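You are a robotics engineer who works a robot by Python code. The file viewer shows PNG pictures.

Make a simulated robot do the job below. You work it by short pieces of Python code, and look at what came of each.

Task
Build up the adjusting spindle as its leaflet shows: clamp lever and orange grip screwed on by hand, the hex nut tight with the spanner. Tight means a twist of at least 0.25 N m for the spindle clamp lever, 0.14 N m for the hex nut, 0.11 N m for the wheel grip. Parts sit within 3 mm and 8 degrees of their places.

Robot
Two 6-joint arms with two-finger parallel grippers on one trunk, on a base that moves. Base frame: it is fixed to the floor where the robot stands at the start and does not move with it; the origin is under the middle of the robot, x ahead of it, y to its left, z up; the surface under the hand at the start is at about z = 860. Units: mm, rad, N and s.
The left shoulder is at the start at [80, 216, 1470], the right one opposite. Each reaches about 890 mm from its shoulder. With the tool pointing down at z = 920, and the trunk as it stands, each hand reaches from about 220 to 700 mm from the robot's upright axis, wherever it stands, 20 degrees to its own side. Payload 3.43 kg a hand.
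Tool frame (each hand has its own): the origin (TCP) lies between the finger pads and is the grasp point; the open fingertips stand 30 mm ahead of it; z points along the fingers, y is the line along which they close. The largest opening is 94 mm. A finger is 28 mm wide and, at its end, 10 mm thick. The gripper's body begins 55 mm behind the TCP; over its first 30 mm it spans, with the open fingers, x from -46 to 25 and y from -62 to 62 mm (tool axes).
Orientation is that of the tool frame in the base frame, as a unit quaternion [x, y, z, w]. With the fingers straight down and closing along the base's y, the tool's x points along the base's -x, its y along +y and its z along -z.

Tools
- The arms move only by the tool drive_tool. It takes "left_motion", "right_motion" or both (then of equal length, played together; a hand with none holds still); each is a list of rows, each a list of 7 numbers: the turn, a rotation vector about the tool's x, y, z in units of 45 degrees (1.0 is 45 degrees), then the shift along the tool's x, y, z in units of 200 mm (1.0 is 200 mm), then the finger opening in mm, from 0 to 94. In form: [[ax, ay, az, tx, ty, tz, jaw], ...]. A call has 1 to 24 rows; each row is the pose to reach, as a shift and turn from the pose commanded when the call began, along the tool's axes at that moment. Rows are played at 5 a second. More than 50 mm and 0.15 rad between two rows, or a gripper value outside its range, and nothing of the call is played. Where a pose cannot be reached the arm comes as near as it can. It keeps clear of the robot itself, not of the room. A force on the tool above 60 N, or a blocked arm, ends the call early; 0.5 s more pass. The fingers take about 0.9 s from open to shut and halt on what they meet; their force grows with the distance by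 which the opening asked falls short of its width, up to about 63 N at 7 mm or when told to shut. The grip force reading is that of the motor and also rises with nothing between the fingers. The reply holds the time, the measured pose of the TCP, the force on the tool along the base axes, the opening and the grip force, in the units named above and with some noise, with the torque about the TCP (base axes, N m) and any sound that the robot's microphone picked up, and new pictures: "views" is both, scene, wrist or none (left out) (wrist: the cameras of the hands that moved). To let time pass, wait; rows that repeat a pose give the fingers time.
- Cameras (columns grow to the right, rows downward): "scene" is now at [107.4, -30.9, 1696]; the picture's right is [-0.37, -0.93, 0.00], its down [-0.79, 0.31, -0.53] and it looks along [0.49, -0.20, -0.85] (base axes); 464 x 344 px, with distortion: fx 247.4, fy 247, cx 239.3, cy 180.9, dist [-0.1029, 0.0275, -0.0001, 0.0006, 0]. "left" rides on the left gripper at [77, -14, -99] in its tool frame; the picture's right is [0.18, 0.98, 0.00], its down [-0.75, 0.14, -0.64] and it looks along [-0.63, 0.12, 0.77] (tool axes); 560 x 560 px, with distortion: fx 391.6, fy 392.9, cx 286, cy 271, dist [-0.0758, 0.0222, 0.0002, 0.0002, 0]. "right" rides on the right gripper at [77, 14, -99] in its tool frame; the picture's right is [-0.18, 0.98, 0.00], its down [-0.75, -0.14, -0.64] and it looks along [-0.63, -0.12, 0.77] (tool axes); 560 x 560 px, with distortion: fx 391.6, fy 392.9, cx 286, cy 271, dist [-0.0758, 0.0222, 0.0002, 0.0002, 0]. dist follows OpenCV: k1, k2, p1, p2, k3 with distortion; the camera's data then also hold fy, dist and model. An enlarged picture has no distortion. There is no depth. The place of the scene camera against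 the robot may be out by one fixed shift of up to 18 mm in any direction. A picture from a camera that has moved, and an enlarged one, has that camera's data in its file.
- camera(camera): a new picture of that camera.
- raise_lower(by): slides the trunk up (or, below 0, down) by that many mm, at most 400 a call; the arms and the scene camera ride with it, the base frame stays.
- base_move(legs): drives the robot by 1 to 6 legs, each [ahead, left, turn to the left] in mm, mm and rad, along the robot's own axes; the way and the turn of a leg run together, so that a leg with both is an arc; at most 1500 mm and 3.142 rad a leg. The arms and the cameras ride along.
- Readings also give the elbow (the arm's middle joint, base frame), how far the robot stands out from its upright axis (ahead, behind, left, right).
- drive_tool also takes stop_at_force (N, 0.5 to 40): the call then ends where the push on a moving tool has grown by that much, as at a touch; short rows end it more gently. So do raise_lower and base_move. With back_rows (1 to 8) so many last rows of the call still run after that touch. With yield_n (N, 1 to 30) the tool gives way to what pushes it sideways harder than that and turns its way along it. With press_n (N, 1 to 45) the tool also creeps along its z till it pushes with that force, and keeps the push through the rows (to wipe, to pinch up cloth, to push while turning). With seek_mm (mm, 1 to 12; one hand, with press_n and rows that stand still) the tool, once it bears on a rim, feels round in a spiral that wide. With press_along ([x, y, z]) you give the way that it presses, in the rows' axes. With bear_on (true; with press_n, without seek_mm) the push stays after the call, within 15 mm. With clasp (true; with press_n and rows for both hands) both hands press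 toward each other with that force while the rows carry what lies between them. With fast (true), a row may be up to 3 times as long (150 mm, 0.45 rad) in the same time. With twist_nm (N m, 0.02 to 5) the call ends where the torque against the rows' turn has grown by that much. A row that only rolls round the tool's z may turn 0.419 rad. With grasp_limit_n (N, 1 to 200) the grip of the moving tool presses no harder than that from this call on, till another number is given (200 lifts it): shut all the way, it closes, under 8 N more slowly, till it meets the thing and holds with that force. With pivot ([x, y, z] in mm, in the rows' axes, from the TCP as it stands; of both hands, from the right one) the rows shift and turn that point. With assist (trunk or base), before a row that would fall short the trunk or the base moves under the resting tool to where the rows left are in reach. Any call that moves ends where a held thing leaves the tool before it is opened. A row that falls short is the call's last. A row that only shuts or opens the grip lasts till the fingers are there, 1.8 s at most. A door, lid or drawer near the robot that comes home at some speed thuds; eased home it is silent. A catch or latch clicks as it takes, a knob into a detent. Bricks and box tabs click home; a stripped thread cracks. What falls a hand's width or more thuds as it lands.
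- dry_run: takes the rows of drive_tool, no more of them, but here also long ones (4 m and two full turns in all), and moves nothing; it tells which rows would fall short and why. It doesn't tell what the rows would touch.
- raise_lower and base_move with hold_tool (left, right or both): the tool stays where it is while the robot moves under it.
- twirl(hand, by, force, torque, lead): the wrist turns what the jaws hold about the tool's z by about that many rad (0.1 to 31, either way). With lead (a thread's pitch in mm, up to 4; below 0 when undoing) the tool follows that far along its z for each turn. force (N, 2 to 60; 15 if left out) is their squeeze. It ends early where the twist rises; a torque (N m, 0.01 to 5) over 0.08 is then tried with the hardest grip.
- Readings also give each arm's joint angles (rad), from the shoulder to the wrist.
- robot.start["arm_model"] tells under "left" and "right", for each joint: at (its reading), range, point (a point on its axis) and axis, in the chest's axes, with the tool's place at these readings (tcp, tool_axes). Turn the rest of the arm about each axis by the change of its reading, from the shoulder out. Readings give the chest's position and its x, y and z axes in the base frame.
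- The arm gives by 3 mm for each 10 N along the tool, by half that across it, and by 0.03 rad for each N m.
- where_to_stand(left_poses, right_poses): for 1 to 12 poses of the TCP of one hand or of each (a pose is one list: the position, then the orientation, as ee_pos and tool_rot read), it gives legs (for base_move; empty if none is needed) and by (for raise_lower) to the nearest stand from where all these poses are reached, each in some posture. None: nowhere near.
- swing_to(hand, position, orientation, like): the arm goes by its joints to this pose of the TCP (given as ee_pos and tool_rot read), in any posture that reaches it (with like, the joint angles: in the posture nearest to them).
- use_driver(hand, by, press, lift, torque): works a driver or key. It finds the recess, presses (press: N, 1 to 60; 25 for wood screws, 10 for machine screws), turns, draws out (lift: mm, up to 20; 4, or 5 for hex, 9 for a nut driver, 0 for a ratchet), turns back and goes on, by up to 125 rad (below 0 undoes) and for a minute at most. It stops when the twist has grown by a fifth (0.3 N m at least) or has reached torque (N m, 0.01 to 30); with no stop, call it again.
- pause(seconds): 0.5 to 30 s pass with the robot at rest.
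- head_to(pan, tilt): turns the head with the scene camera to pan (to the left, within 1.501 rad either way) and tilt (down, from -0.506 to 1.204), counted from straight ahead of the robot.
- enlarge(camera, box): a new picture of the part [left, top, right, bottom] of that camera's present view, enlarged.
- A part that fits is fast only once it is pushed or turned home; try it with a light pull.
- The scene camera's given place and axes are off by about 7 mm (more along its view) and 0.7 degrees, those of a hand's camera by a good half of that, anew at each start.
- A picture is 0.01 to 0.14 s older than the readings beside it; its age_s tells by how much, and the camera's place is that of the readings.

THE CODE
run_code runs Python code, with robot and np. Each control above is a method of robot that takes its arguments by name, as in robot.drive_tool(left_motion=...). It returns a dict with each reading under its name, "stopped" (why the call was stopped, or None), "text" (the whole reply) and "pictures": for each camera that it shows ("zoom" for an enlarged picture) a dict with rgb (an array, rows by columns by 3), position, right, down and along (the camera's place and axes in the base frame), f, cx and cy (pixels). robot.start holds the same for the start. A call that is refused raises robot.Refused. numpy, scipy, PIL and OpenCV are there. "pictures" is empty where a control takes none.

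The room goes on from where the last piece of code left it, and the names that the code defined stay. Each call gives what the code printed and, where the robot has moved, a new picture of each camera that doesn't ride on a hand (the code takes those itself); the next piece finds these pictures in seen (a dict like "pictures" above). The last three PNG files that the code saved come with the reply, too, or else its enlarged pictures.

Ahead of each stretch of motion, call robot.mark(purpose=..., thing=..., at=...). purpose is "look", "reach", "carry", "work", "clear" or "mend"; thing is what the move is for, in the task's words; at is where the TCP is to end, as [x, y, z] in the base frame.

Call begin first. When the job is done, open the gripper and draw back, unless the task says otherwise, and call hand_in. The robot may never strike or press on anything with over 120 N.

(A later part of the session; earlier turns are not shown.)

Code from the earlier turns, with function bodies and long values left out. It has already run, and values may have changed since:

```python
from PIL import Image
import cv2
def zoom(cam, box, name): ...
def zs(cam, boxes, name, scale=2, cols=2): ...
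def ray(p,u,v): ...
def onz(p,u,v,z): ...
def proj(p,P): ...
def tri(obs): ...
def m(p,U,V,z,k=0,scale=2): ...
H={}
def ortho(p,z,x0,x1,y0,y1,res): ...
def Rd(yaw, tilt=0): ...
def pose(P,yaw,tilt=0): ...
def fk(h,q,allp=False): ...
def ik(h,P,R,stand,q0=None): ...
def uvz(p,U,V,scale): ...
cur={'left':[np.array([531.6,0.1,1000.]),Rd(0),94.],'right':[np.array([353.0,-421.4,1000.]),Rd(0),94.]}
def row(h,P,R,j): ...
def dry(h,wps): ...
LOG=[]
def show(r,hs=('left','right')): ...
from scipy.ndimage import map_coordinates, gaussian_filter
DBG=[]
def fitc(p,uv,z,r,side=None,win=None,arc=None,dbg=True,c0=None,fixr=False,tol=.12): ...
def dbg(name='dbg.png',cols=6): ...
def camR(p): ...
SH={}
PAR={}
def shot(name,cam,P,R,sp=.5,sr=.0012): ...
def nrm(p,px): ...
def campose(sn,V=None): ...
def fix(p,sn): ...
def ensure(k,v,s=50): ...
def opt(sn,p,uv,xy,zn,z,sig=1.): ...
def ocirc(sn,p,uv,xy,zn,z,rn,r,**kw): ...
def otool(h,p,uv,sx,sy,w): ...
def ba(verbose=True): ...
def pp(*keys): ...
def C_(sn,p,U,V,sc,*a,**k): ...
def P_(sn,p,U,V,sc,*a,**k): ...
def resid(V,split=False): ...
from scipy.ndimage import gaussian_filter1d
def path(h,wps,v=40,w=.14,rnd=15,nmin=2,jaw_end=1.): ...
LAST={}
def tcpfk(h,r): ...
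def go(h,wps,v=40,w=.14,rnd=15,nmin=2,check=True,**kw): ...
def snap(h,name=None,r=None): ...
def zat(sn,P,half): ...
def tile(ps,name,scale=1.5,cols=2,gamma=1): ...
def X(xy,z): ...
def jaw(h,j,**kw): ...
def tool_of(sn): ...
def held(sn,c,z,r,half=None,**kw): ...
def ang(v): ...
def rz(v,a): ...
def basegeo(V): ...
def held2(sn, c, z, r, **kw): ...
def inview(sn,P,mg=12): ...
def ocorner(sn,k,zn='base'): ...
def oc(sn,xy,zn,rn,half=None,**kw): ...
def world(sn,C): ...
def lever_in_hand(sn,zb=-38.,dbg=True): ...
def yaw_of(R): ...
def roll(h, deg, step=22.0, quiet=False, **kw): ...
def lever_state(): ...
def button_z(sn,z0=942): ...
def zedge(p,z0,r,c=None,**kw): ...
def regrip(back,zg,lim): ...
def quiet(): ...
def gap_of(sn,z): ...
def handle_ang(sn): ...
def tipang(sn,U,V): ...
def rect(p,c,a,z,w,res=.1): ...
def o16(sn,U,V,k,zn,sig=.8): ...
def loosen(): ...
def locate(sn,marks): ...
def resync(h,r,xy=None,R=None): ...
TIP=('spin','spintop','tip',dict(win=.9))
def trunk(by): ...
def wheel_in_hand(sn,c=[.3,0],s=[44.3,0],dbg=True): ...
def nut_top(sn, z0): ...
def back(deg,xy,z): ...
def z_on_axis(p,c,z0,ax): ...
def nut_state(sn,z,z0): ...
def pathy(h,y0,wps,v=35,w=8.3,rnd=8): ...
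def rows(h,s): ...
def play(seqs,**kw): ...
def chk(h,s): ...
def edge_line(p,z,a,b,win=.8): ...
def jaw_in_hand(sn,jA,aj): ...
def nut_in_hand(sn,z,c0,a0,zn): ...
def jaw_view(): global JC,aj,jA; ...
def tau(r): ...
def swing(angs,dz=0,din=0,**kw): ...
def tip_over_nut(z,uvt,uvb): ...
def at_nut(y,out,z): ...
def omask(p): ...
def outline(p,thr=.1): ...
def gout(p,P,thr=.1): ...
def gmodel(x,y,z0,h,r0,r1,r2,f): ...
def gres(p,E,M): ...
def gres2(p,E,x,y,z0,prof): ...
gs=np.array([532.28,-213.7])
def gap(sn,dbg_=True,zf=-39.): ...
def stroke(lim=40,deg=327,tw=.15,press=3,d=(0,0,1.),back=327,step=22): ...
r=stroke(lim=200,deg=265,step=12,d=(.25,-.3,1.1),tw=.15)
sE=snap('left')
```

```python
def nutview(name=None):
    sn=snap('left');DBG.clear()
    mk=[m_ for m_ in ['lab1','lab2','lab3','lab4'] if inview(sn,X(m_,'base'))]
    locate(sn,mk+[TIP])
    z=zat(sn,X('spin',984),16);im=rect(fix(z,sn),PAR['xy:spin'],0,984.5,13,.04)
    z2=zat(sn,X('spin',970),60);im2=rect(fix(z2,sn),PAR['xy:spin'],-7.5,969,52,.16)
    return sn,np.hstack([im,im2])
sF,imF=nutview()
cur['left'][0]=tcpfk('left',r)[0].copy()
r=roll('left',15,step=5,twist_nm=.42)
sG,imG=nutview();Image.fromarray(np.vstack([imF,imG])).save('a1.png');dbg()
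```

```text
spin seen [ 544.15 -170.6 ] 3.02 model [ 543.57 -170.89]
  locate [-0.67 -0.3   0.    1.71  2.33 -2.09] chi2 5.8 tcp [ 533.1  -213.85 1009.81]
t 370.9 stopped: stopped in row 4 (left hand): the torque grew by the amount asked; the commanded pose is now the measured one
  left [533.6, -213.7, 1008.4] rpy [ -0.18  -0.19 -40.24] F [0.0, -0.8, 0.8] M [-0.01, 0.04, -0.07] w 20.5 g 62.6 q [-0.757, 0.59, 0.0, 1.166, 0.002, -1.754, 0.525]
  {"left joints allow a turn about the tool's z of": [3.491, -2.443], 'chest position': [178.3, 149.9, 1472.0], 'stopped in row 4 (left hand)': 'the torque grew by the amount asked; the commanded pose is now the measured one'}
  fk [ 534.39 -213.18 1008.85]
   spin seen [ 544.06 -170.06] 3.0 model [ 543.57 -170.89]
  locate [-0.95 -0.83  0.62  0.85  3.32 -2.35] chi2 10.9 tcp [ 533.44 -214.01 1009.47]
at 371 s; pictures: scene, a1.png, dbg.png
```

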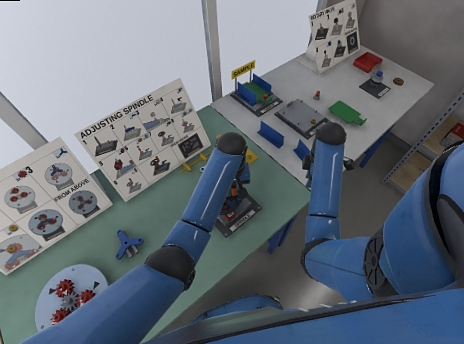

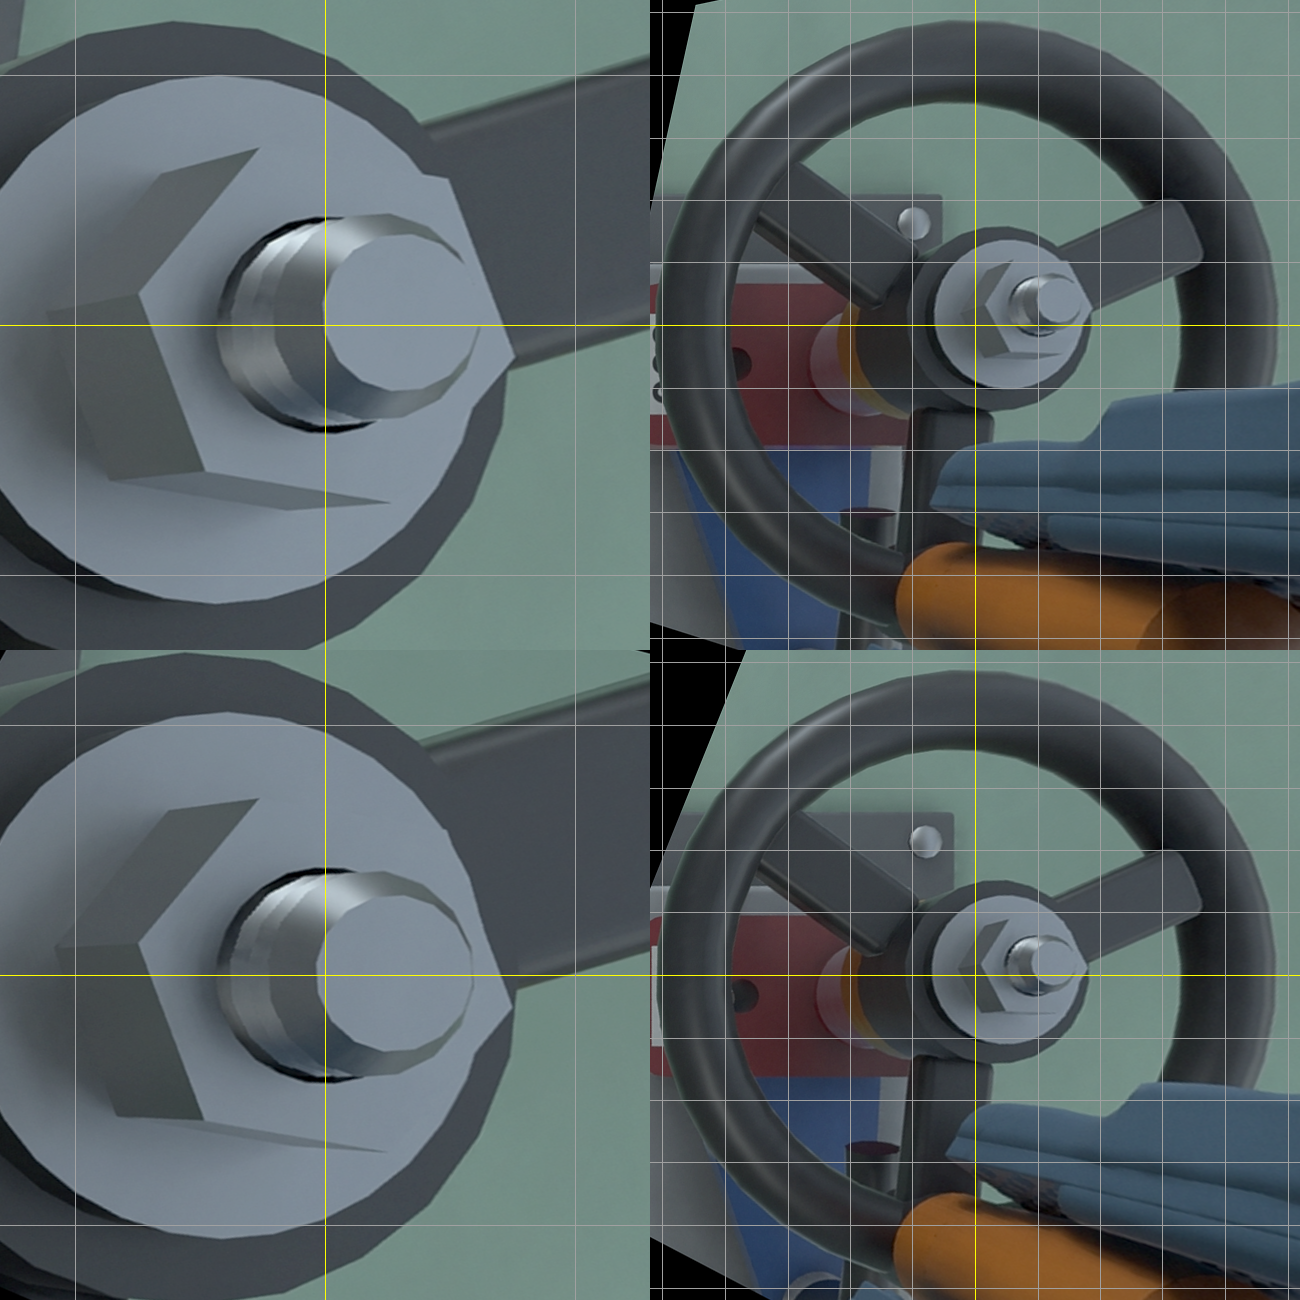

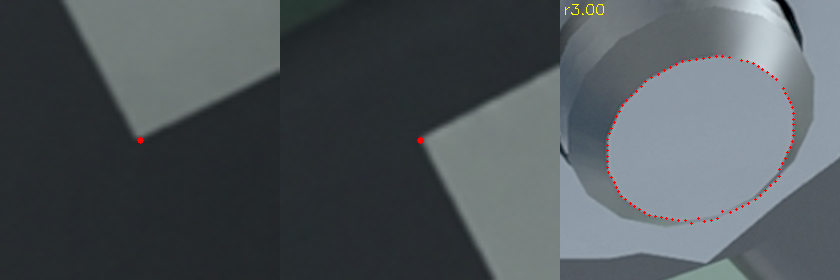

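```python
print([l for l in r['text'].split('\n') if 'sound' in l.lower() or 'crack' in l.lower()])
robot.mark(purpose='work',thing='wheel (by its grip)',at=[537.8,-214.6,1009.5])
cur['left'][0]=tcpfk('left',r)[0].copy();P=cur['left'][0].copy();y0=yaw_of(cur['left'][1])
r=play({'left':[(P+np.array([4.8,-.7,0])*f,Rd(y0+3.5*f),0.) for f in (.15,.4,.65,.87,1.)]},stop_at_force=15)
sH_,imH=nutview();Image.fromarray(np.vstack([imG,imH])).save('a1.png')
```

```text
[]
t 372.1 stopped: None
  left [535.8, -213.4, 1009.4] rpy [ -0.29   0.15 -36.83] F [-8.0, -0.8, 0.4] M [-0.02, 0.01, -0.14] w 20.5 g 63.0 q [-0.752, 0.595, 0.0, 1.157, 0.005, -1.751, 0.579]
  {"left joints allow a turn about the tool's z of": [3.491, -2.269], 'chest position': [177.0, 149.2, 1472.4], 'left_cmd': array([ 539.19, -213.88, 1008.85])}
  fk [ 536.86 -213.65 1008.74]
   spin seen [ 543.71 -170.57] 3.74 model [ 543.57 -170.89]
  locate [ 0.67  0.29 -0.92 -5.34 10.9  -5.  ] chi2 701.0 tcp [ 537.53 -213.36 1007.82]
at 372 s; pictures: scene, a1.png
```

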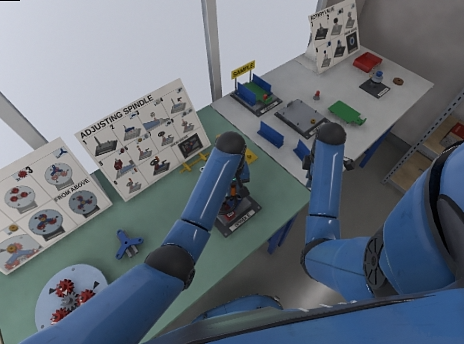

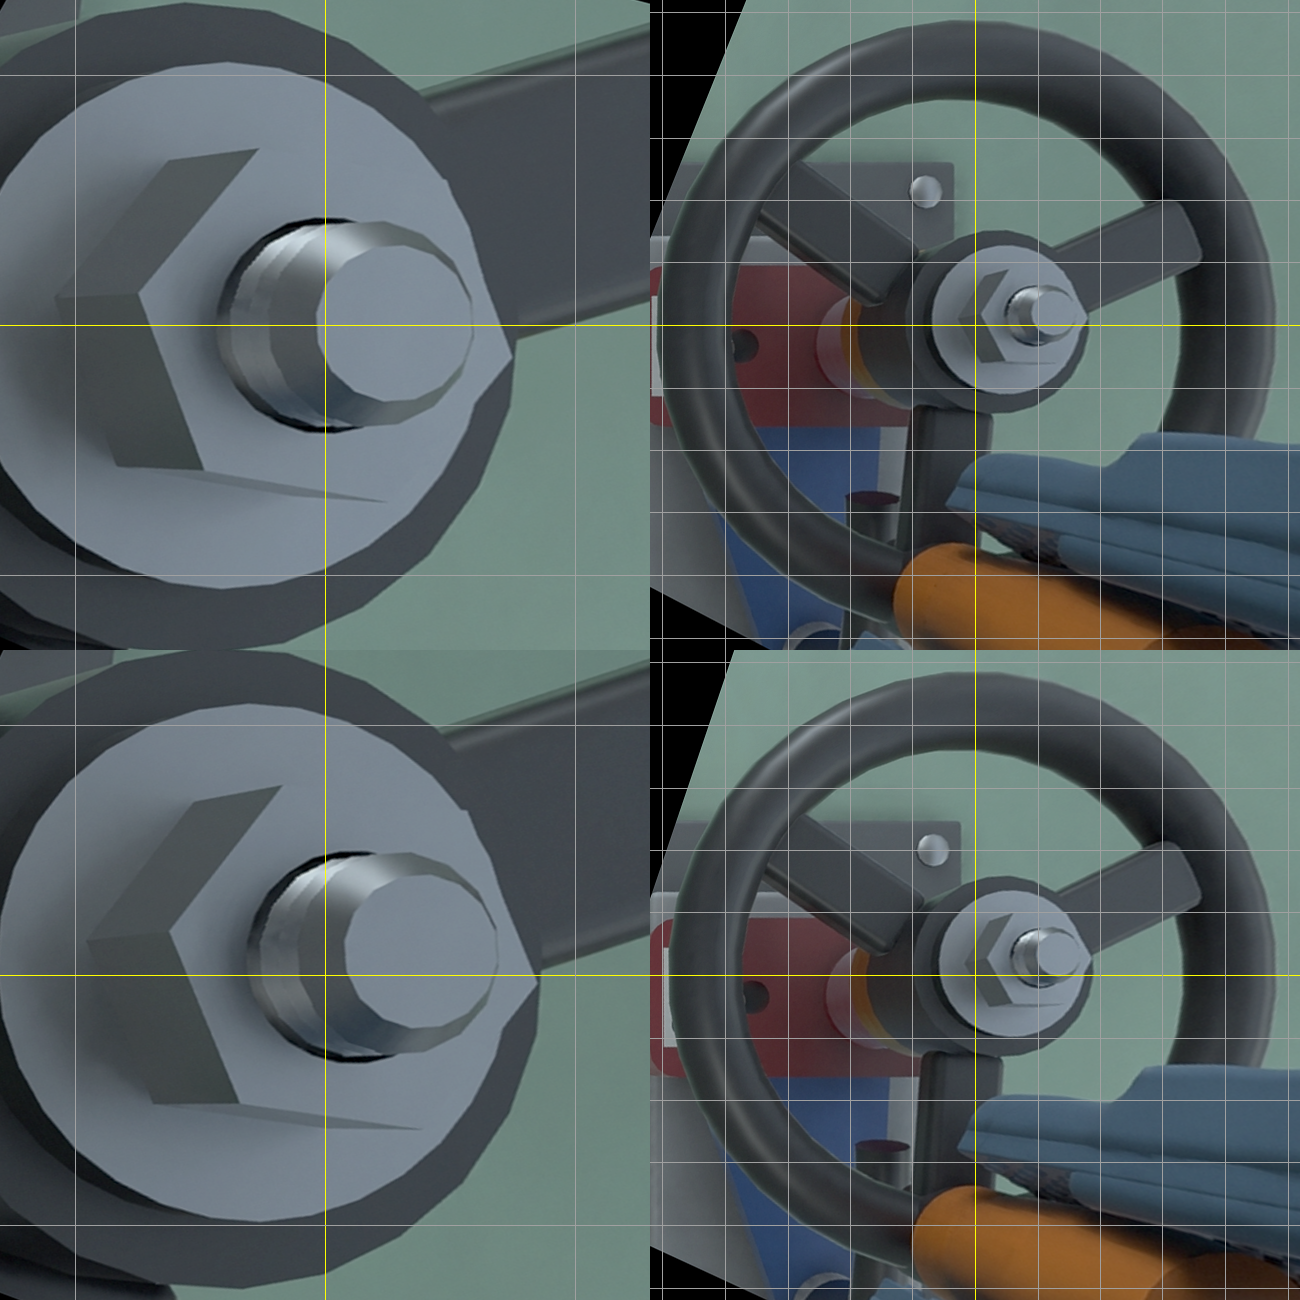

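```python
def hexang(sn):
    z=zat(sn,X('spin',984),16);p=fix(z,sn);im=gaussian_filter(np.sqrt(p['rgb'].astype(float).mean(2)+4),1.)
    def score(x):
        t=np.linspace(-3.3,3.3,25);s=0
        for k in range(6):
            n=rz([1,0],x[2]+30+60*k);e=rz([0,1],x[2]+30+60*k);v=[]
            for o in(-.08,.08):
                Q=x[:2]+n*(x[3]+o)+t[:,None]*e;q=proj(p,np.c_[Q,np.full(25,984.5)]);v.append(map_coordinates(im,[q[:,1],q[:,0]],order=1))
            s+=np.sqrt(np.abs((v[0]-v[1]).mean())+1e-3)
        return -s
    from scipy.optimize import minimize
    rng=np.random.default_rng(0);best=min((minimize(score,np.r_[PAR['xy:spin'],-8,6.5]+rng.normal(size=4)*[.5,.5,3,.05],method='Nelder-Mead',options=dict(initial_simplex=None,xatol=.005,fatol=1e-4)) if False else
        (lambda x0:minimize(score,x0,method='Nelder-Mead',options=dict(initial_simplex=np.vstack([x0,x0+np.diag([.2,.2,2,.08])]),xatol=.005,fatol=1e-4)))(np.r_[PAR['xy:spin'],-8,6.5]+rng.normal(size=4)*[.5,.5,3,.05]) for _ in range(25)),key=lambda s:s.fun)
    return best.x,z
def spokes(sn,a0=(19,139)):
    z=zat(sn,X('spin',970),55);p=fix(z,sn);out=[]
    for a in a0:
        sc=[];A=np.arange(a-8,a+8,.1)
        for b in A:
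            U,V=np.meshgrid(np.linspace(22,33,30),np.linspace(-10,10,160));Q=PAR['xy:spin']+U.reshape(-1,1)*rz([1,0],b)+V.reshape(-1,1)*rz([0,1],b)
            q=proj(p,np.c_[Q,np.full(len(Q),969)]);v=map_coordinates(p['rgb'][...,1].astype(float),[q[:,1],q[:,0]],order=1).reshape(U.shape).mean(1);sc.append((np.diff(v)**2).sum())
        out.append(round(float(A[np.argmax(gaussian_filter1d(np.array(sc),4))]),1))
    return out,z
def angles():
    sn=snap('left');DBG.clear();locate(sn,[m_ for m_ in ['lab1','lab2','lab3','lab4'] if inview(sn,X(m_,'base'))])
    hx,z=hexang(sn);sp,z2=spokes(sn);print('  nut',hx,'spokes',sp,'(drawing: 22.5, 142.5)')
    return sn,np.hstack([rect(fix(z,sn),PAR['xy:spin'],0,984.5,13,.04),rect(fix(z2,sn),PAR['xy:spin'],-7.5,969,52,.16)])
_,im0=angles()
r=robot.pause(seconds=1.);LAST['r']=r;show(r,('left',))
_,im1=angles();Image.fromarray(np.vstack([im0,im1])).save('a1.png')
```

```text
locate [-1.17 -1.13 -2.97 -0.62 -0.65 -1.48] chi2 344.5 tcp [ 535.69 -214.78 1005.78]
  nut [ 544.32 -171.86   -5.43    6.33] spokes [19.8, 138.3] (drawing: 22.5, 142.5)
t 373.1 stopped: None
  left [534.6, -213.6, 1009.8] rpy [ -0.29   0.15 -36.11] F [-7.6, -1.1, 0.6] M [-0.02, 0.01, 0.2] w 20.5 g 62.5 q [-0.75, 0.597, 0.0, 1.155, 0.007, -1.751, 0.592]
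  {'left_mean force': [-6.61, -0.74, 0.39], 'right_mean force': [0.13, 0.1, -0.17], 'chest position': [177.0, 148.9, 1472.4]}
  locate [-1.65 -0.15 -0.01 -0.24  2.59 -0.57] chi2 9.6 tcp [ 536.06 -214.09 1009.21]
  nut [ 543.39 -170.54   -6.88    6.56] spokes [19.5, 139.3] (drawing: 22.5, 142.5)
at 373 s; pictures: scene, a1.png
```

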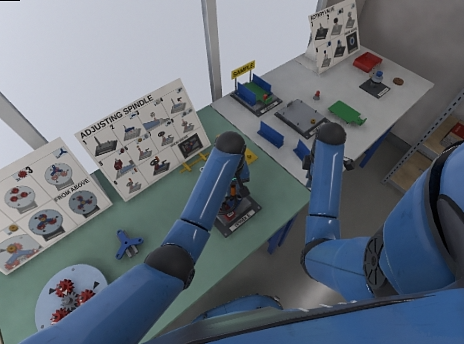

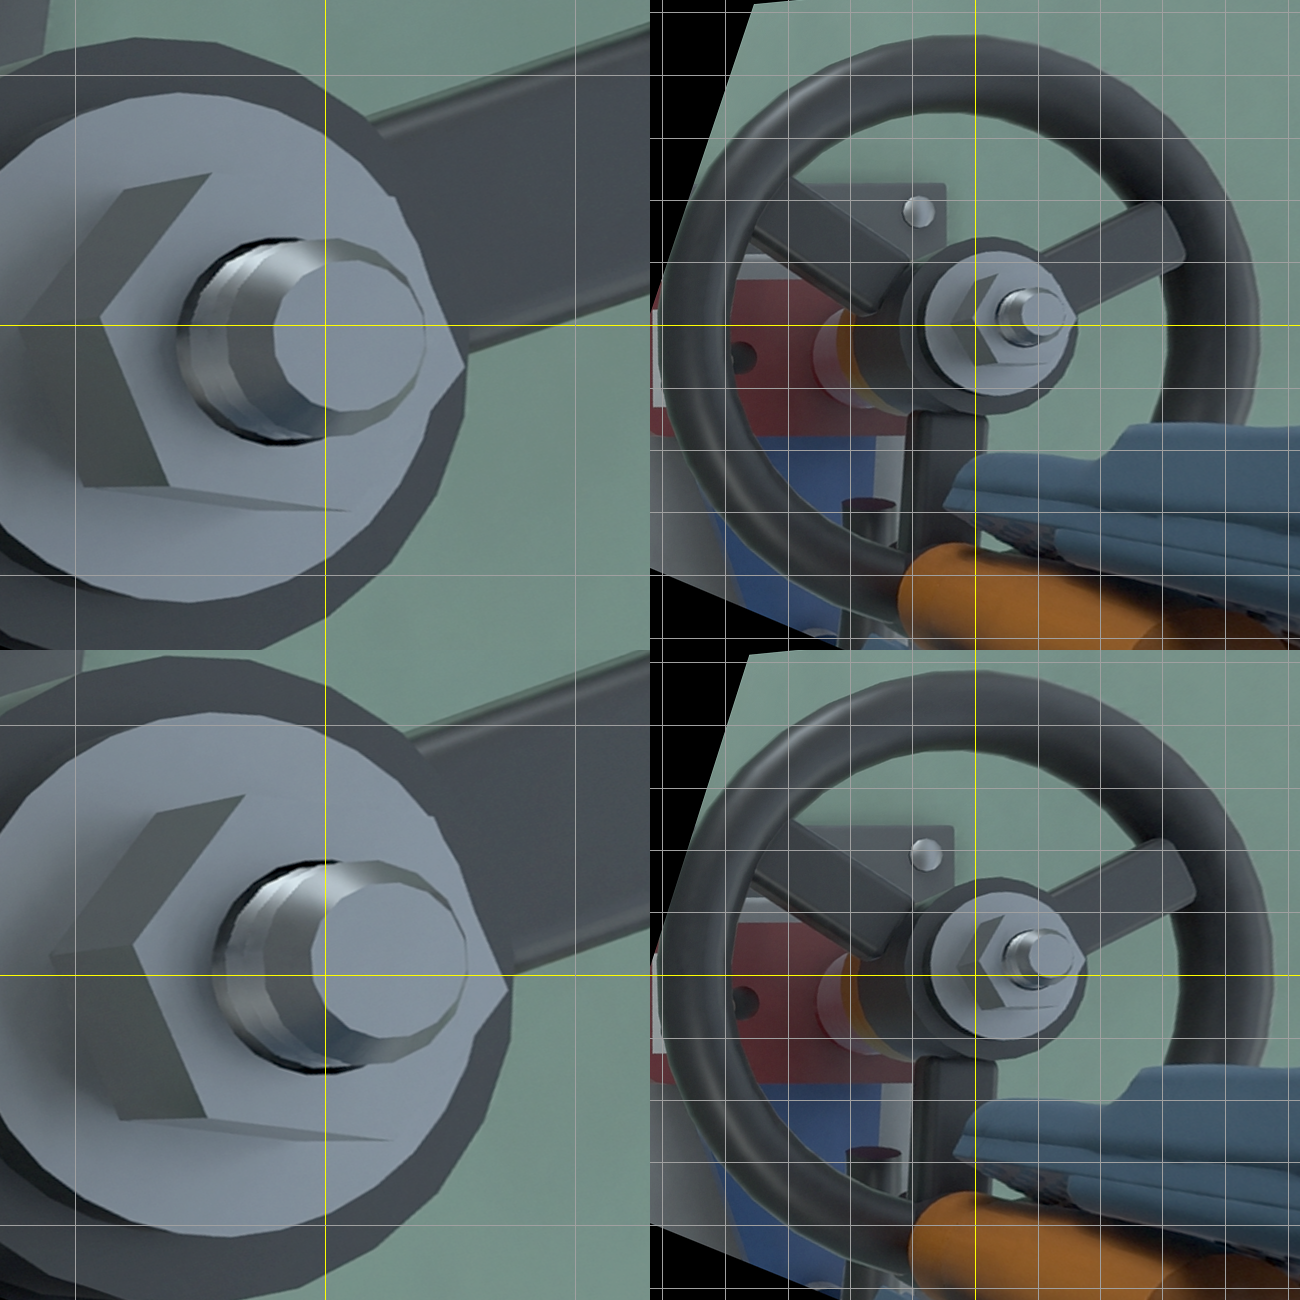

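```python
def polyphase(im,c,r,N=(12,),w=5,arc=None):
    g=im.astype(float).mean(2);gx=gaussian_filter(g,2,order=(0,1));gy=-gaussian_filter(g,2,order=(1,0))
    V,U=np.mgrid[:g.shape[0],:g.shape[1]];R=np.hypot(U-c[0],V-c[1]);A=np.degrees(np.arctan2(c[1]-V,U-c[0]))%360
    M=(abs(R-r)<w)
    if arc: M&=(A>arc[0])&(A<arc[1])
    th=np.arctan2(gy,gx)[M];wt=np.hypot(gx,gy)[M]
    return [(n,round(float(np.degrees(np.angle((wt**2*np.exp(1j*n*th)).sum()))/n),1),round(float(abs((wt**2*np.exp(1j*n*th)).sum())/(wt**2).sum()),2)) for n in N]
crops=[]
for im,c,cw in((imF,(401,312),(217,339)),(imG,(394,323),(225,325)),(im1,(389,310),(222,324))):
    print('tip',polyphase(im,c,77,(12,16)),'washer',polyphase(im,cw,261,(20,24),w=9,arc=(70,290)))
    crops.append(cv2.resize(im[c[1]-110:c[1]+110,c[0]-110:c[0]+110],None,fx=2.9,fy=2.9,interpolation=cv2.INTER_CUBIC))
Image.fromarray(np.hstack(crops)).save('a1.png')
```

```text
tip [(12, -8.5, 0.02), (16, 3.9, 0.46)] washer [(20, -0.4, 0.21), (24, 7.3, 0.12)]
tip [(12, -12.5, 0.15), (16, 3.5, 0.52)] washer [(20, -8.3, 0.04), (24, 6.2, 0.2)]
tip [(12, -11.0, 0.13), (16, 3.4, 0.54)] washer [(20, 7.4, 0.08), (24, -5.2, 0.16)]
at 373 s; pictures: a1.png
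```

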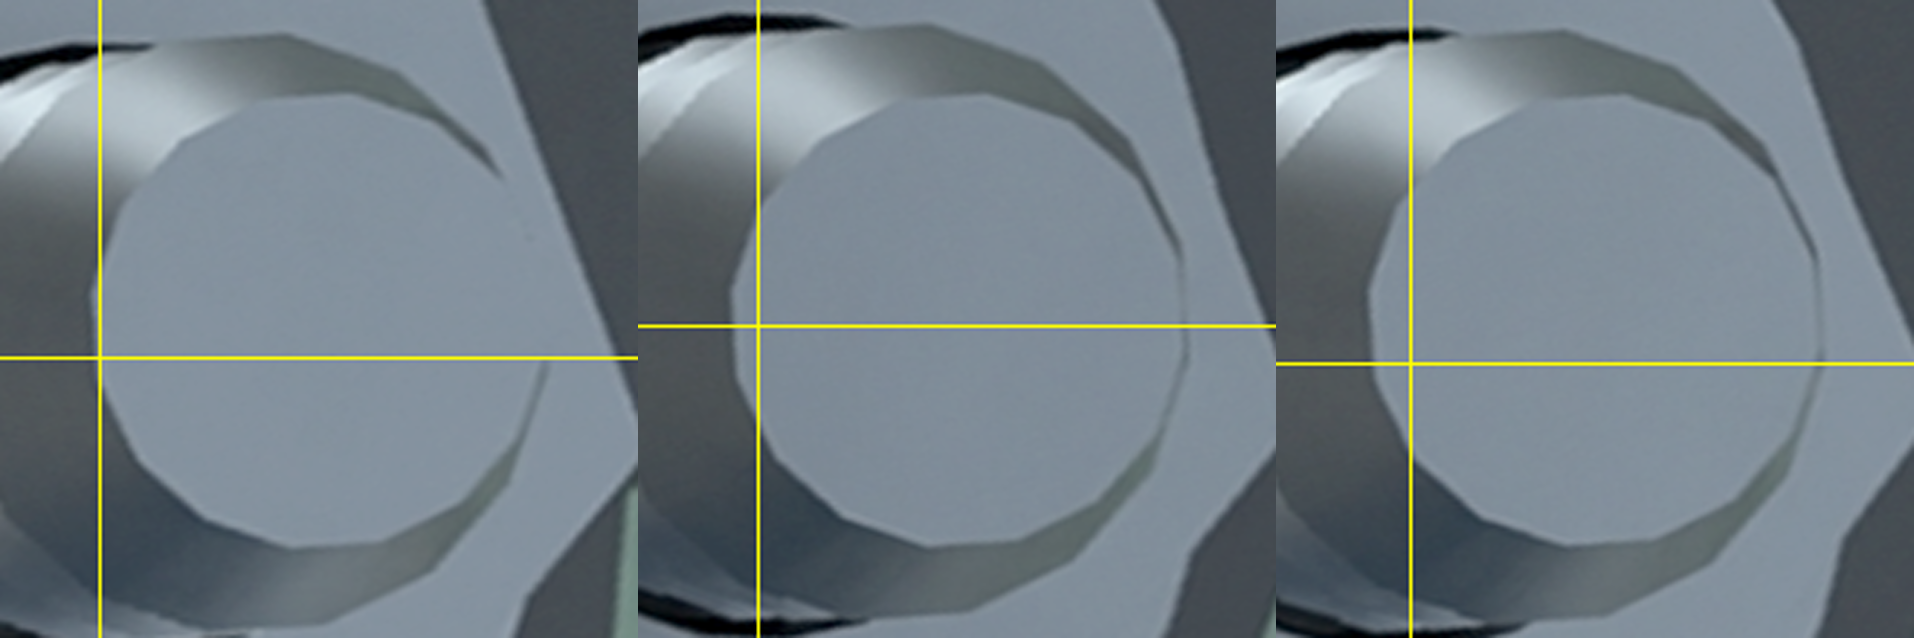

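```python
for q in LOG:
    if 'right_ee_pos' in q:
        p=np.array(q['right_ee_pos'])
        if np.linalg.norm(p[:2]-[540,-205])<75 and q['time_s']<300:
            print(q['time_s'],np.round(p,1).tolist(),'q7',round(np.degrees(q['right_joint angles'][6]),1),'w',q['right_width'],'g',q['right_grip_force'],'F',q['right_contact_force'],'Mz',q['right_moment'][2],(q['stopped'] or '')[:52])
```

```text
959.1] q7 44.8 w 16.9 g 16.9 F [0.0, -0.8, 0.9] Mz -0.02 
28.2 [534.0, -244.0, 928.3] q7 44.4 w 16.9 g 17.3 F [-0.4, -0.7, 0.7] Mz 0.02 
29.1 [534.1, -244.1, 928.3] q7 44.4 w 27.8 g 0.2 F [-0.2, -0.1, 1.2] Mz 0.02 
38.3 [533.6, -246.4, 963.1] q7 -115.9 w 19.1 g 37.5 F [-0.4, 0.5, 0.0] Mz 0.03 
40.5 [534.4, -245.7, 949.6] q7 -115.7 w 19.1 g 37.5 F [-0.6, -0.1, 1.3] Mz -0.03 stopped in row 8 (right hand): the force on the tool
44.2 [534.8, -244.7, 949.7] q7 164.3 w 19.1 g 37.7 F [0.8, -1.2, 3.3] Mz 0.05 
45.4 [535.0, -244.8, 949.4] q7 164.4 w 30.1 g 0.1 F [0.5, 0.1, -0.5] Mz -0.01 
46.3 [535.7, -243.4, 979.1] q7 164.5 w 30.1 g 0.1 F [-0.6, -0.8, -0.7] Mz 0.01 
48.5 [533.2, -245.4, 978.8] q7 -25.9 w 30.1 g 0.1 F [0.8, -0.2, 0.8] Mz 0.01 
49.5 [532.5, -245.6, 945.7] q7 -25.6 w 30.1 g 0.1 F [0.2, -0.2, -0.5] Mz -0.02 
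50.7 [532.8, -245.9, 945.6] q7 -25.6 w 18.9 g 37.0 F [1.8, -0.2, -0.3] Mz 0.02 
53.4 [533.5, -245.0, 945.5] q7 168.3 w 18.9 g 37.0 F [2.2, 0.9, 3.5] Mz 0.06 
54.1 [532.7, -243.7, 943.4] q7 168.4 w 31.8 g 0.0 F [0.8, 0.0, 0.0] Mz 0.02 
55.2 [533.3, -244.2, 979.7] q7 168.4 w 31.8 g 0.0 F [-0.4, -0.1, 0.4] Mz -0.02 
58.8 [533.5, -244.7, 980.2] q7 -168.7 w 31.8 g 0.3 F [-0.7, 0.2, 0.9] Mz 0.01 
59.8 [532.9, -244.9, 946.1] q7 -168.7 w 31.8 g 0.0 F [0.2, -0.4, -1.4] Mz -0.01 
61.6 [533.2, -245.0, 945.7] q7 -168.6 w 18.8 g 23.7 F [-0.3, 0.2, -0.5] Mz -0.05 
65.9 [533.5, -244.6, 943.5] q7 168.2 w 18.8 g 23.6 F [-1.4, -0.1, 0.6] Mz 0.01 
66.9 [532.8, -245.2, 943.4] q7 168.4 w 32.5 g 0.1 F [-0.4, 0.2, -0.3] Mz -0.03 
68.4 [534.4, -243.3, 978.3] q7 168.3 w 32.5 g 0.1 F [-0.4, -0.9, 0.6] Mz -0.03 
70.8 [532.9, -244.0, 978.4] q7 -37.7 w 32.5 g 0.0 F [0.3, -0.5, -0.2] Mz 0.02 
71.8 [532.4, -244.8, 944.0] q7 -37.8 w 32.5 g 0.0 F [0.2, -0.6, -0.2] Mz 0.0 
73.3 [532.9, -245.0, 944.3] q7 -37.9 w 19.0 g 23.2 F [1.3, -0.7, 0.6] Mz -0.01 
73.3 [532.9, -245.0, 944.3] q7 -37.9 w 19.0 g 23.2 F [1.3, -0.7, 0.6] Mz -0.01 
76.4 [533.8, -246.0, 943.1] q7 168.4 w 19.0 g 23.7 F [2.3, -0.2, 3.6] Mz 0.04 
77.3 [532.0, -244.0, 943.0] q7 168.5 w 32.1 g 0.0 F [0.7, 0.1, 0.0] Mz 0.0 
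78.5 [532.5, -245.0, 977.3] q7 168.4 w 32.1 g 0.1 F [-0.1, 0.2, 0.1] Mz 0.0 
82.1 [533.4, -244.2, 977.4] q7 -168.6 w 32.1 g 0.1 F [-0.8, -0.2, -0.2] Mz 0.01 
83.2 [532.5, -243.5, 944.4] q7 -168.3 w 32.1 g 0.0 F [-0.5, -0.2, -0.4] Mz -0.02 
84.9 [532.3, -243.7, 944.5] q7 -168.3 w 19.1 g 18.2 F [-0.4, 0.8, 0.5] Mz 0.01 
84.9 [532.3, -243.7, 944.5] q7 -168.3 w 19.1 g 18.2 F [-0.4, 0.8, 0.5] Mz 0.01 
88.1 [535.4, -245.5, 943.6] q7 6.3 w 19.1 g 18.1 F [5.5, -0.4, 2.1] Mz 0.06 
93.3 [533.4, -245.0, 942.6] q7 168.5 w 19.0 g 18.0 F [0.4, -2.9, 3.4] Mz 0.03 
94.4 [533.6, -245.1, 942.2] q7 168.6 w 32.1 g 0.0 F [-0.3, -0.5, -0.6] Mz 0.0 
95.9 [534.2, -243.5, 976.8] q7 168.8 w 32.1 g 0.0 F [0.6, 0.0, -0.5] Mz -0.02 
98.3 [534.3, -243.5, 977.1] q7 -31.6 w 32.1 g 0.1 F [0.1, 0.6, -0.2] Mz 0.01 
99.4 [531.2, -245.0, 942.4] q7 -31.8 w 32.1 g 0.1 F [-0.2, -0.4, -0.6] Mz 0.0 
100.9 [532.7, -245.3, 943.1] q7 -31.7 w 19.0 g 24.9 F [0.3, -4.0, 1.5] Mz 0.02 
100.9 [532.7, -245.3, 943.1] q7 -31.7 w 19.0 g 24.9 F [0.3, -4.0, 1.5] Mz 0.02 
104.0 [533.8, -242.5, 941.4] q7 65.3 w 19.0 g 23.9 F [0.0, 0.2, 0.6] Mz -0.08 stopped in row 13 (right hand): the torque grew by t
107.1 [534.3, -243.0, 941.4] q7 78.8 w 18.9 g 36.7 F [-2.2, 0.0, -1.4] Mz 0.13 
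108.9 [533.6, -243.9, 943.7] q7 88.6 w 18.9 g 36.0 F [1.7, -0.6, 0.4] Mz 0.12 
111.1 [534.0, -243.5, 943.7] q7 97.3 w 18.8 g 36.1 F [3.6, 1.0, -2.2] Mz 0.29 
112.1 [534.0, -243.6, 943.7] q7 101.0 w 18.8 g 36.0 F [2.1, 0.8, -1.8] Mz 0.36 
112.8 [534.1, -243.6, 943.7] q7 104.1 w 18.8 g 36.3 F [3.0, 1.7, -0.6] Mz 0.46 
113.8 [531.9, -243.3, 943.1] q7 105.0 w 37.8 g 0.0 F [-0.5, 0.5, 1.0] Mz -0.03 
153.1 [541.2, -172.2, 1030.5] q7 47.9 w 26.4 g 16.5 F [-0.2, -0.2, 0.6] Mz -0.01 
154.5 [543.2, -170.5, 1010.4] q7 48.1 w 26.4 g 17.0 F [0.8, -0.5, 0.0] Mz 0.0 
156.2 [543.9, -169.3, 980.9] q7 48.3 w 26.4 g 16.6 F [-0.3, -0.8, 0.2] Mz 0.0 
156.9 [544.2, -169.3, 980.6] q7 48.2 w 40.6 g 0.1 F [-0.1, 0.2, -0.3] Mz -0.03 
186.7 [541.5, -171.0, 1027.8] q7 -6.7 w 21.1 g 12.5 F [0.3, 0.8, 0.9] Mz -0.03 
188.7 [539.7, -170.4, 1018.8] q7 -6.5 w 21.1 g 12.2 F [1.6, 0.1, 0.3] Mz 0.0 stopped in row 7 (right hand): the force on the tool
190.6 [540.1, -170.5, 1005.8] q7 -6.7 w 21.1 g 11.4 F [0.6, -0.2, 0.3] Mz 0.01 
191.3 [540.4, -170.5, 1005.5] q7 -6.7 w 30.3 g 0.1 F [-0.5, -0.7, -0.2] Mz -0.02 
199.8 [542.7, -171.0, 1028.2] q7 -96.5 w 12.7 g 16.7 F [0.3, -0.5, -0.8] Mz 0.0 
201.5 [543.8, -168.4, 1020.4] q7 -96.2 w 12.7 g 16.6 F [-1.3, -0.4, 0.1] Mz -0.01 stopped in row 6 (right hand): the force on the tool
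203.2 [541.8, -170.4, 1015.3] q7 -96.3 w 12.6 g 16.2 F [-2.0, 0.8, 0.0] Mz 0.01 stopped in row 6 (right hand): the force on the tool
206.8 [542.2, -170.8, 1013.7] q7 165.2 w 12.7 g 16.0 F [-2.7, 0.5, 3.2] Mz 0.0 
207.8 [542.6, -170.8, 1013.4] q7 165.4 w 24.4 g 0.0 F [0.3, 0.4, -0.3] Mz -0.03 
208.5 [544.2, -170.1, 1013.3] q7 157.4 w 24.4 g 0.0 F [-0.5, -0.6, -0.3] Mz 0.0 
211.7 [543.2, -171.4, 1013.3] q7 -134.7 w 24.4 g 0.0 F [-0.5, 0.4, 0.2] Mz 0.05 
213.0 [542.7, -171.6, 1013.0] q7 -134.7 w 12.4 g 7.8 F [-0.4, -0.2, -0.4] Mz 0.0 
213.0 [542.7, -171.6, 1013.0] q7 -134.7 w 12.4 g 7.8 F [-0.4, -0.2, -0.4] Mz 0.0 
216.9 [545.1, -170.7, 1011.0] q7 165.6 w 12.4 g 7.9 F [-1.5, 0.2, 3.1] Mz 0.0 
217.5 [545.6, -170.6, 1010.6] q7 165.7 w 23.7 g 0.1 F [-0.2, -1.2, 0.0] Mz 0.02 
218.1 [545.4, -170.7, 1011.3] q7 157.3 w 23.7 g 0.0 F [0.1, -0.2, -0.2] Mz 0.05 
221.2 [544.5, -170.0, 1012.1] q7 -134.7 w 23.7 g 0.0 F [0.1, -0.9, -0.3] Mz -0.01 
222.6 [543.8, -171.8, 1011.9] q7 -134.7 w 12.5 g 11.6 F [-1.2, -1.5, 0.3] Mz -0.01 
226.2 [544.6, -170.0, 1011.2] q7 165.6 w 12.5 g 10.9 F [-0.3, 2.4, -0.3] Mz 0.0 
226.9 [545.6, -171.5, 1011.5] q7 165.5 w 23.6 g 0.0 F [-0.8, 0.3, 0.3] Mz 0.02 
230.2 [544.2, -171.1, 1012.1] q7 -134.6 w 23.6 g 0.1 F [0.2, -0.4, 0.1] Mz 0.0 
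231.5 [544.3, -171.3, 1012.7] q7 -134.7 w 12.8 g 11.9 F [-0.4, -0.1, 1.4] Mz -0.01 
231.5 [544.3, -171.3, 1012.7] q7 -134.7 w 12.8 g 11.9 F [-0.4, -0.1, 1.4] Mz -0.01 
236.2 [543.6, -170.9, 1010.5] q7 169.3 w 13.0 g 7.8 F [-0.7, 0.3, -0.1] Mz -0.01 
237.8 [543.1, -170.6, 1011.0] q7 169.4 w 27.0 g 0.0 F [-0.7, -0.7, 0.1] Mz 0.0 
258.0 [590.0, -151.7, 1009.4] q7 -8.2 w 13.5 g 50.4 F [0.3, 1.7, 0.0] Mz -0.06 
259.4 [593.2, -161.6, 1010.2] q7 1.5 w 13.5 g 50.5 F [-0.1, 2.6, -1.0] Mz -0.13 
260.7 [592.4, -170.8, 1009.0] q7 10.9 w 13.5 g 50.6 F [-0.8, 1.7, -1.9] Mz -0.05 
262.0 [592.8, -180.8, 1010.9] q7 20.3 w 13.5 g 50.7 F [0.2, 3.6, -1.9] Mz -0.17 
263.4 [589.9, -190.3, 1010.6] q7 29.9 w 13.5 g 50.7 F [0.4, 0.8, -0.9] Mz -0.08 
264.8 [585.6, -198.7, 1009.9] q7 39.5 w 13.5 g 50.8 F [-0.2, -0.4, -1.3] Mz 0.08 
267.1 [566.3, -213.7, 1011.6] q7 64.5 w 13.5 g 50.2 F [1.0, 0.3, 0.0] Mz -0.04 
270.5 [528.6, -217.2, 1010.8] q7 109.0 w 13.5 g 50.5 F [-0.6, 0.3, -0.9] Mz 0.02 
273.5 [505.5, -203.6, 1010.2] q7 145.8 w 13.5 g 50.9 F [1.6, -0.4, -1.8] Mz 0.01 
274.5 [502.0, -198.8, 1011.3] q7 154.3 w 13.5 g 50.7 F [1.8, -0.3, -1.8] Mz 0.06 
275.3 [499.0, -193.1, 1010.4] q7 159.9 w 13.5 g 50.6 F [-0.1, -1.8, -0.6] Mz 0.05 
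276.3 [497.9, -191.0, 1011.1] q7 165.0 w 13.5 g 50.5 F [1.0, -2.2, 0.5] Mz 0.03 
277.3 [495.6, -186.7, 1009.7] q7 170.7 w 13.5 g 50.2 F [1.7, -1.8, -0.9] Mz 0.07 
281.8 [596.5, -207.6, 1009.9] q7 42.0 w 13.5 g 50.2 F [-0.6, 0.2, -0.7] Mz -0.03 
284.1 [582.8, -201.0, 1009.7] q7 43.2 w 13.5 g 50.3 F [-0.5, -0.7, -0.6] Mz 0.04 
286.1 [574.3, -209.2, 1010.5] q7 55.4 w 13.5 g 50.5 F [0.9, 0.1, -1.6] Mz 0.12 
287.1 [574.2, -209.3, 1010.4] q7 55.5 w 13.5 g 50.4 F [0.3, -0.3, -1.5] Mz 0.08 
289.3 [566.7, -213.8, 1010.4] q7 65.1 w 13.5 g 50.4 F [-0.2, -1.1, -0.7] Mz 0.07 stopped in row 6 (right hand): the torque grew by th
290.2 [565.7, -215.3, 1011.6] q7 67.9 w 13.5 g 50.9 F [2.1, -1.2, 0.8] Mz 0.1 
294.0 [553.7, -221.4, 1010.4] q7 81.4 w 13.5 g 50.2 F [3.4, 0.3, -1.4] Mz 0.09 
297.3 [545.4, -220.4, 1009.9] q7 89.0 w 13.5 g 50.8 F [0.6, -1.4, -1.3] Mz 0.22
at 373 s; pictures: none, as the robot has not moved
```

```python
def spokes_raw(sn,a0=(19,139)):
    p=fix(H[sn],sn);out=[]
    for a in a0:
        if not (inview(sn,np.r_[PAR['xy:spin']+rz([33,0],a),969],4)): out.append(None);continue
        sc=[];A=np.arange(a-9,a+9,.1)
        for b in A:
            U,V=np.meshgrid(np.linspace(20,33,40),np.linspace(-9,9,90));Q=PAR['xy:spin']+U.reshape(-1,1)*rz([1,0],b)+V.reshape(-1,1)*rz([0,1],b)
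            q=proj(p,np.c_[Q,np.full(len(Q),969)]);s_=0
            for c in range(3):
                v=map_coordinates(np.sqrt(p['rgb'][...,c].astype(float)),[q[:,1],q[:,0]],order=1,mode='nearest').reshape(U.shape).mean(1);s_+=(np.diff(v)**2).sum()
            sc.append(s_)
        out.append(round(float(A[np.argmax(gaussian_filter1d(np.array(sc),4))]),1))
    return out
for sn in H:
    if sn[0]=='r' and 'r' in SH.get(sn,{}) and 190<SH[sn]['r']['time_s']<300 and np.linalg.norm(SH[sn]['P'][:2]-PAR['xy:spin'])<80:
        print(sn,SH[sn]['r']['time_s'],round(yaw_of(SH[sn]['R']),1),spokes_raw(sn))
```

```text
r72 190.6 15.0 [22.8, 141.6]
r76 199.8 104.8 [22.2, 141.1]
r77 201.5 104.8 [22.1, 141.5]
r78 203.2 104.8 [22.0, 141.3]
r79 207.8 -157.2 [22.8, 147.9]
r80 216.9 -157.3 [22.0, 140.2]
r81 226.9 -157.3 [22.6, 147.9]
r82 231.5 143.0 [20.8, 134.3]
r83 237.8 -161.1 [22.3, 147.9]
r87 249.1 123.1 [21.9, 147.9]
r88 251.5 123.0 [21.7, 142.4]
r89 256.6 29.1 [27.9, 142.0]
r90 264.8 -36.6 [22.3, None]
r91 267.1 -64.4 [21.6, None]
r92 270.5 -109.6 [None, 141.2]
r93 273.5 -143.1 [None, 139.2]
r94 277.3 -164.3 [None, 136.3]
r95 281.8 -40.8 [16.6, None]
r96 286.1 -54.4 [15.6, None]
r97 286.1 -54.4 [16.2, None]
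r98 289.3 -65.0 [15.7, None]
r99 290.2 -68.0 [15.4, None]
r100 294.0 -82.2 [15.5, 135.3]
r101 297.3 -89.9 [14.8, 135.0]
at 373 s; pictures: none, as the robot has not moved
```

```python
P=cur['left'][0].copy();y0=yaw_of(cur['left'][1])
r=play({'left':[(P+np.array([2.9,-.4,0])*f,Rd(y0+2.3*g),0.) for f,g in ((.25,.1),(.55,.35),(.85,.65),(1.,.88),(1.,1.))]},stop_at_force=12)
_,im2=angles();Image.fromarray(np.vstack([im1,im2])).save('a1.png')
```

```text
t 374.4 stopped: None
  left [538.2, -214.7, 1009.8] rpy [ -0.29   0.15 -34.19] F [-8.1, -0.6, 1.0] M [0.01, -0.05, 0.13] w 20.5 g 63.0 q [-0.747, 0.6, 0.0, 1.148, 0.009, -1.749, 0.621]
  {"left joints allow a turn about the tool's z of": [3.491, -2.269], 'chest position': [176.6, 149.1, 1472.4], 'left_cmd': array([ 542.09, -214.28, 1008.85])}
  fk [ 539.06 -213.98 1008.64]
  locate [-1.44 -0.38  0.07 -0.62  2.3  -0.32] chi2 7.8 tcp [ 537.62 -214.36 1008.71]
  nut [ 543.04 -170.59   -5.4     6.54] spokes [21.5, 141.4] (drawing: 22.5, 142.5)
at 374 s; pictures: scene, a1.png
```

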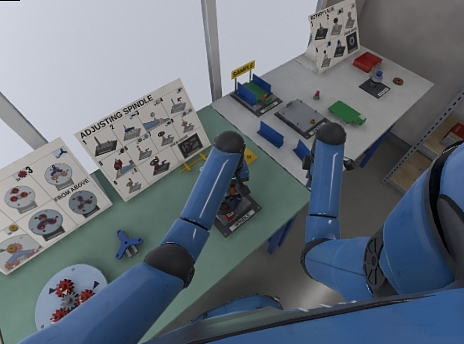

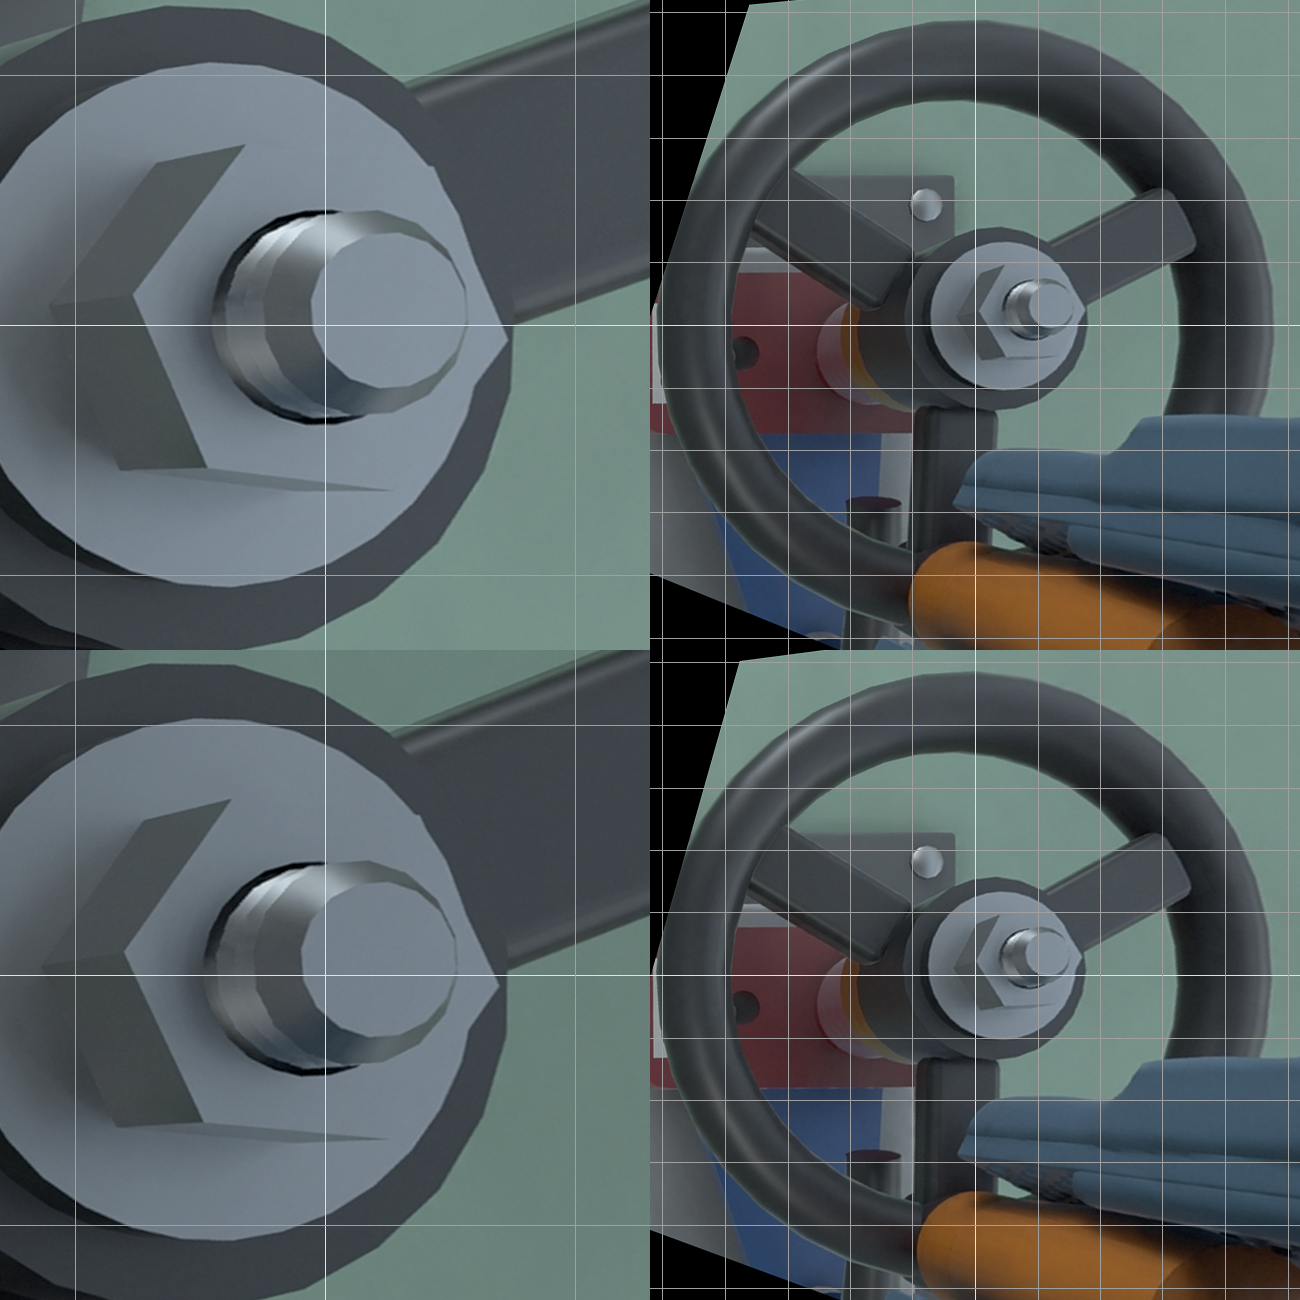

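```python
robot.mark(purpose='work',thing='orange wheel grip',at=[537.8,-214.6,1009.])
P=cur['left'][0].copy();y0=yaw_of(cur['left'][1])
r=play({'left':[(P+np.array([-1.9,.15,0])*f,Rd(y0-2.6*g),0.) for f,g in ((.1,.05),(.4,.3),(.8,.7),(1.,1.))]})
print([l for l in r['text'].split('\n') if 'sound' in l.lower() or 'crack' in l.lower()])
_,im3=angles();Image.fromarray(im3).save('a1.png')
```

```text
t 375.7 stopped: None
  left [538.6, -214.8, 1009.8] rpy [ -0.33  -0.11 -36.11] F [-4.0, -1.6, -0.3] M [-0.02, -0.05, 0.23] w 20.5 g 63.5 q [-0.749, 0.597, 0.0, 1.155, 0.003, -1.749, 0.588]
  {"left joints allow a turn about the tool's z of": [3.491, -2.443], 'chest position': [179.0, 150.6, 1472.3], 'left_cmd': array([ 540.19, -214.13, 1008.85])}
  fk [ 539.13 -213.85 1009.21]
[]
  locate [-1.2  -0.74  0.2  -1.24  2.02  0.03] chi2 7.2 tcp [ 537.93 -214.59 1009.41]
  nut [ 543.45 -170.73   -4.82    6.59] spokes [21.9, 141.8] (drawing: 22.5, 142.5)
at 376 s; pictures: scene, a1.png
```

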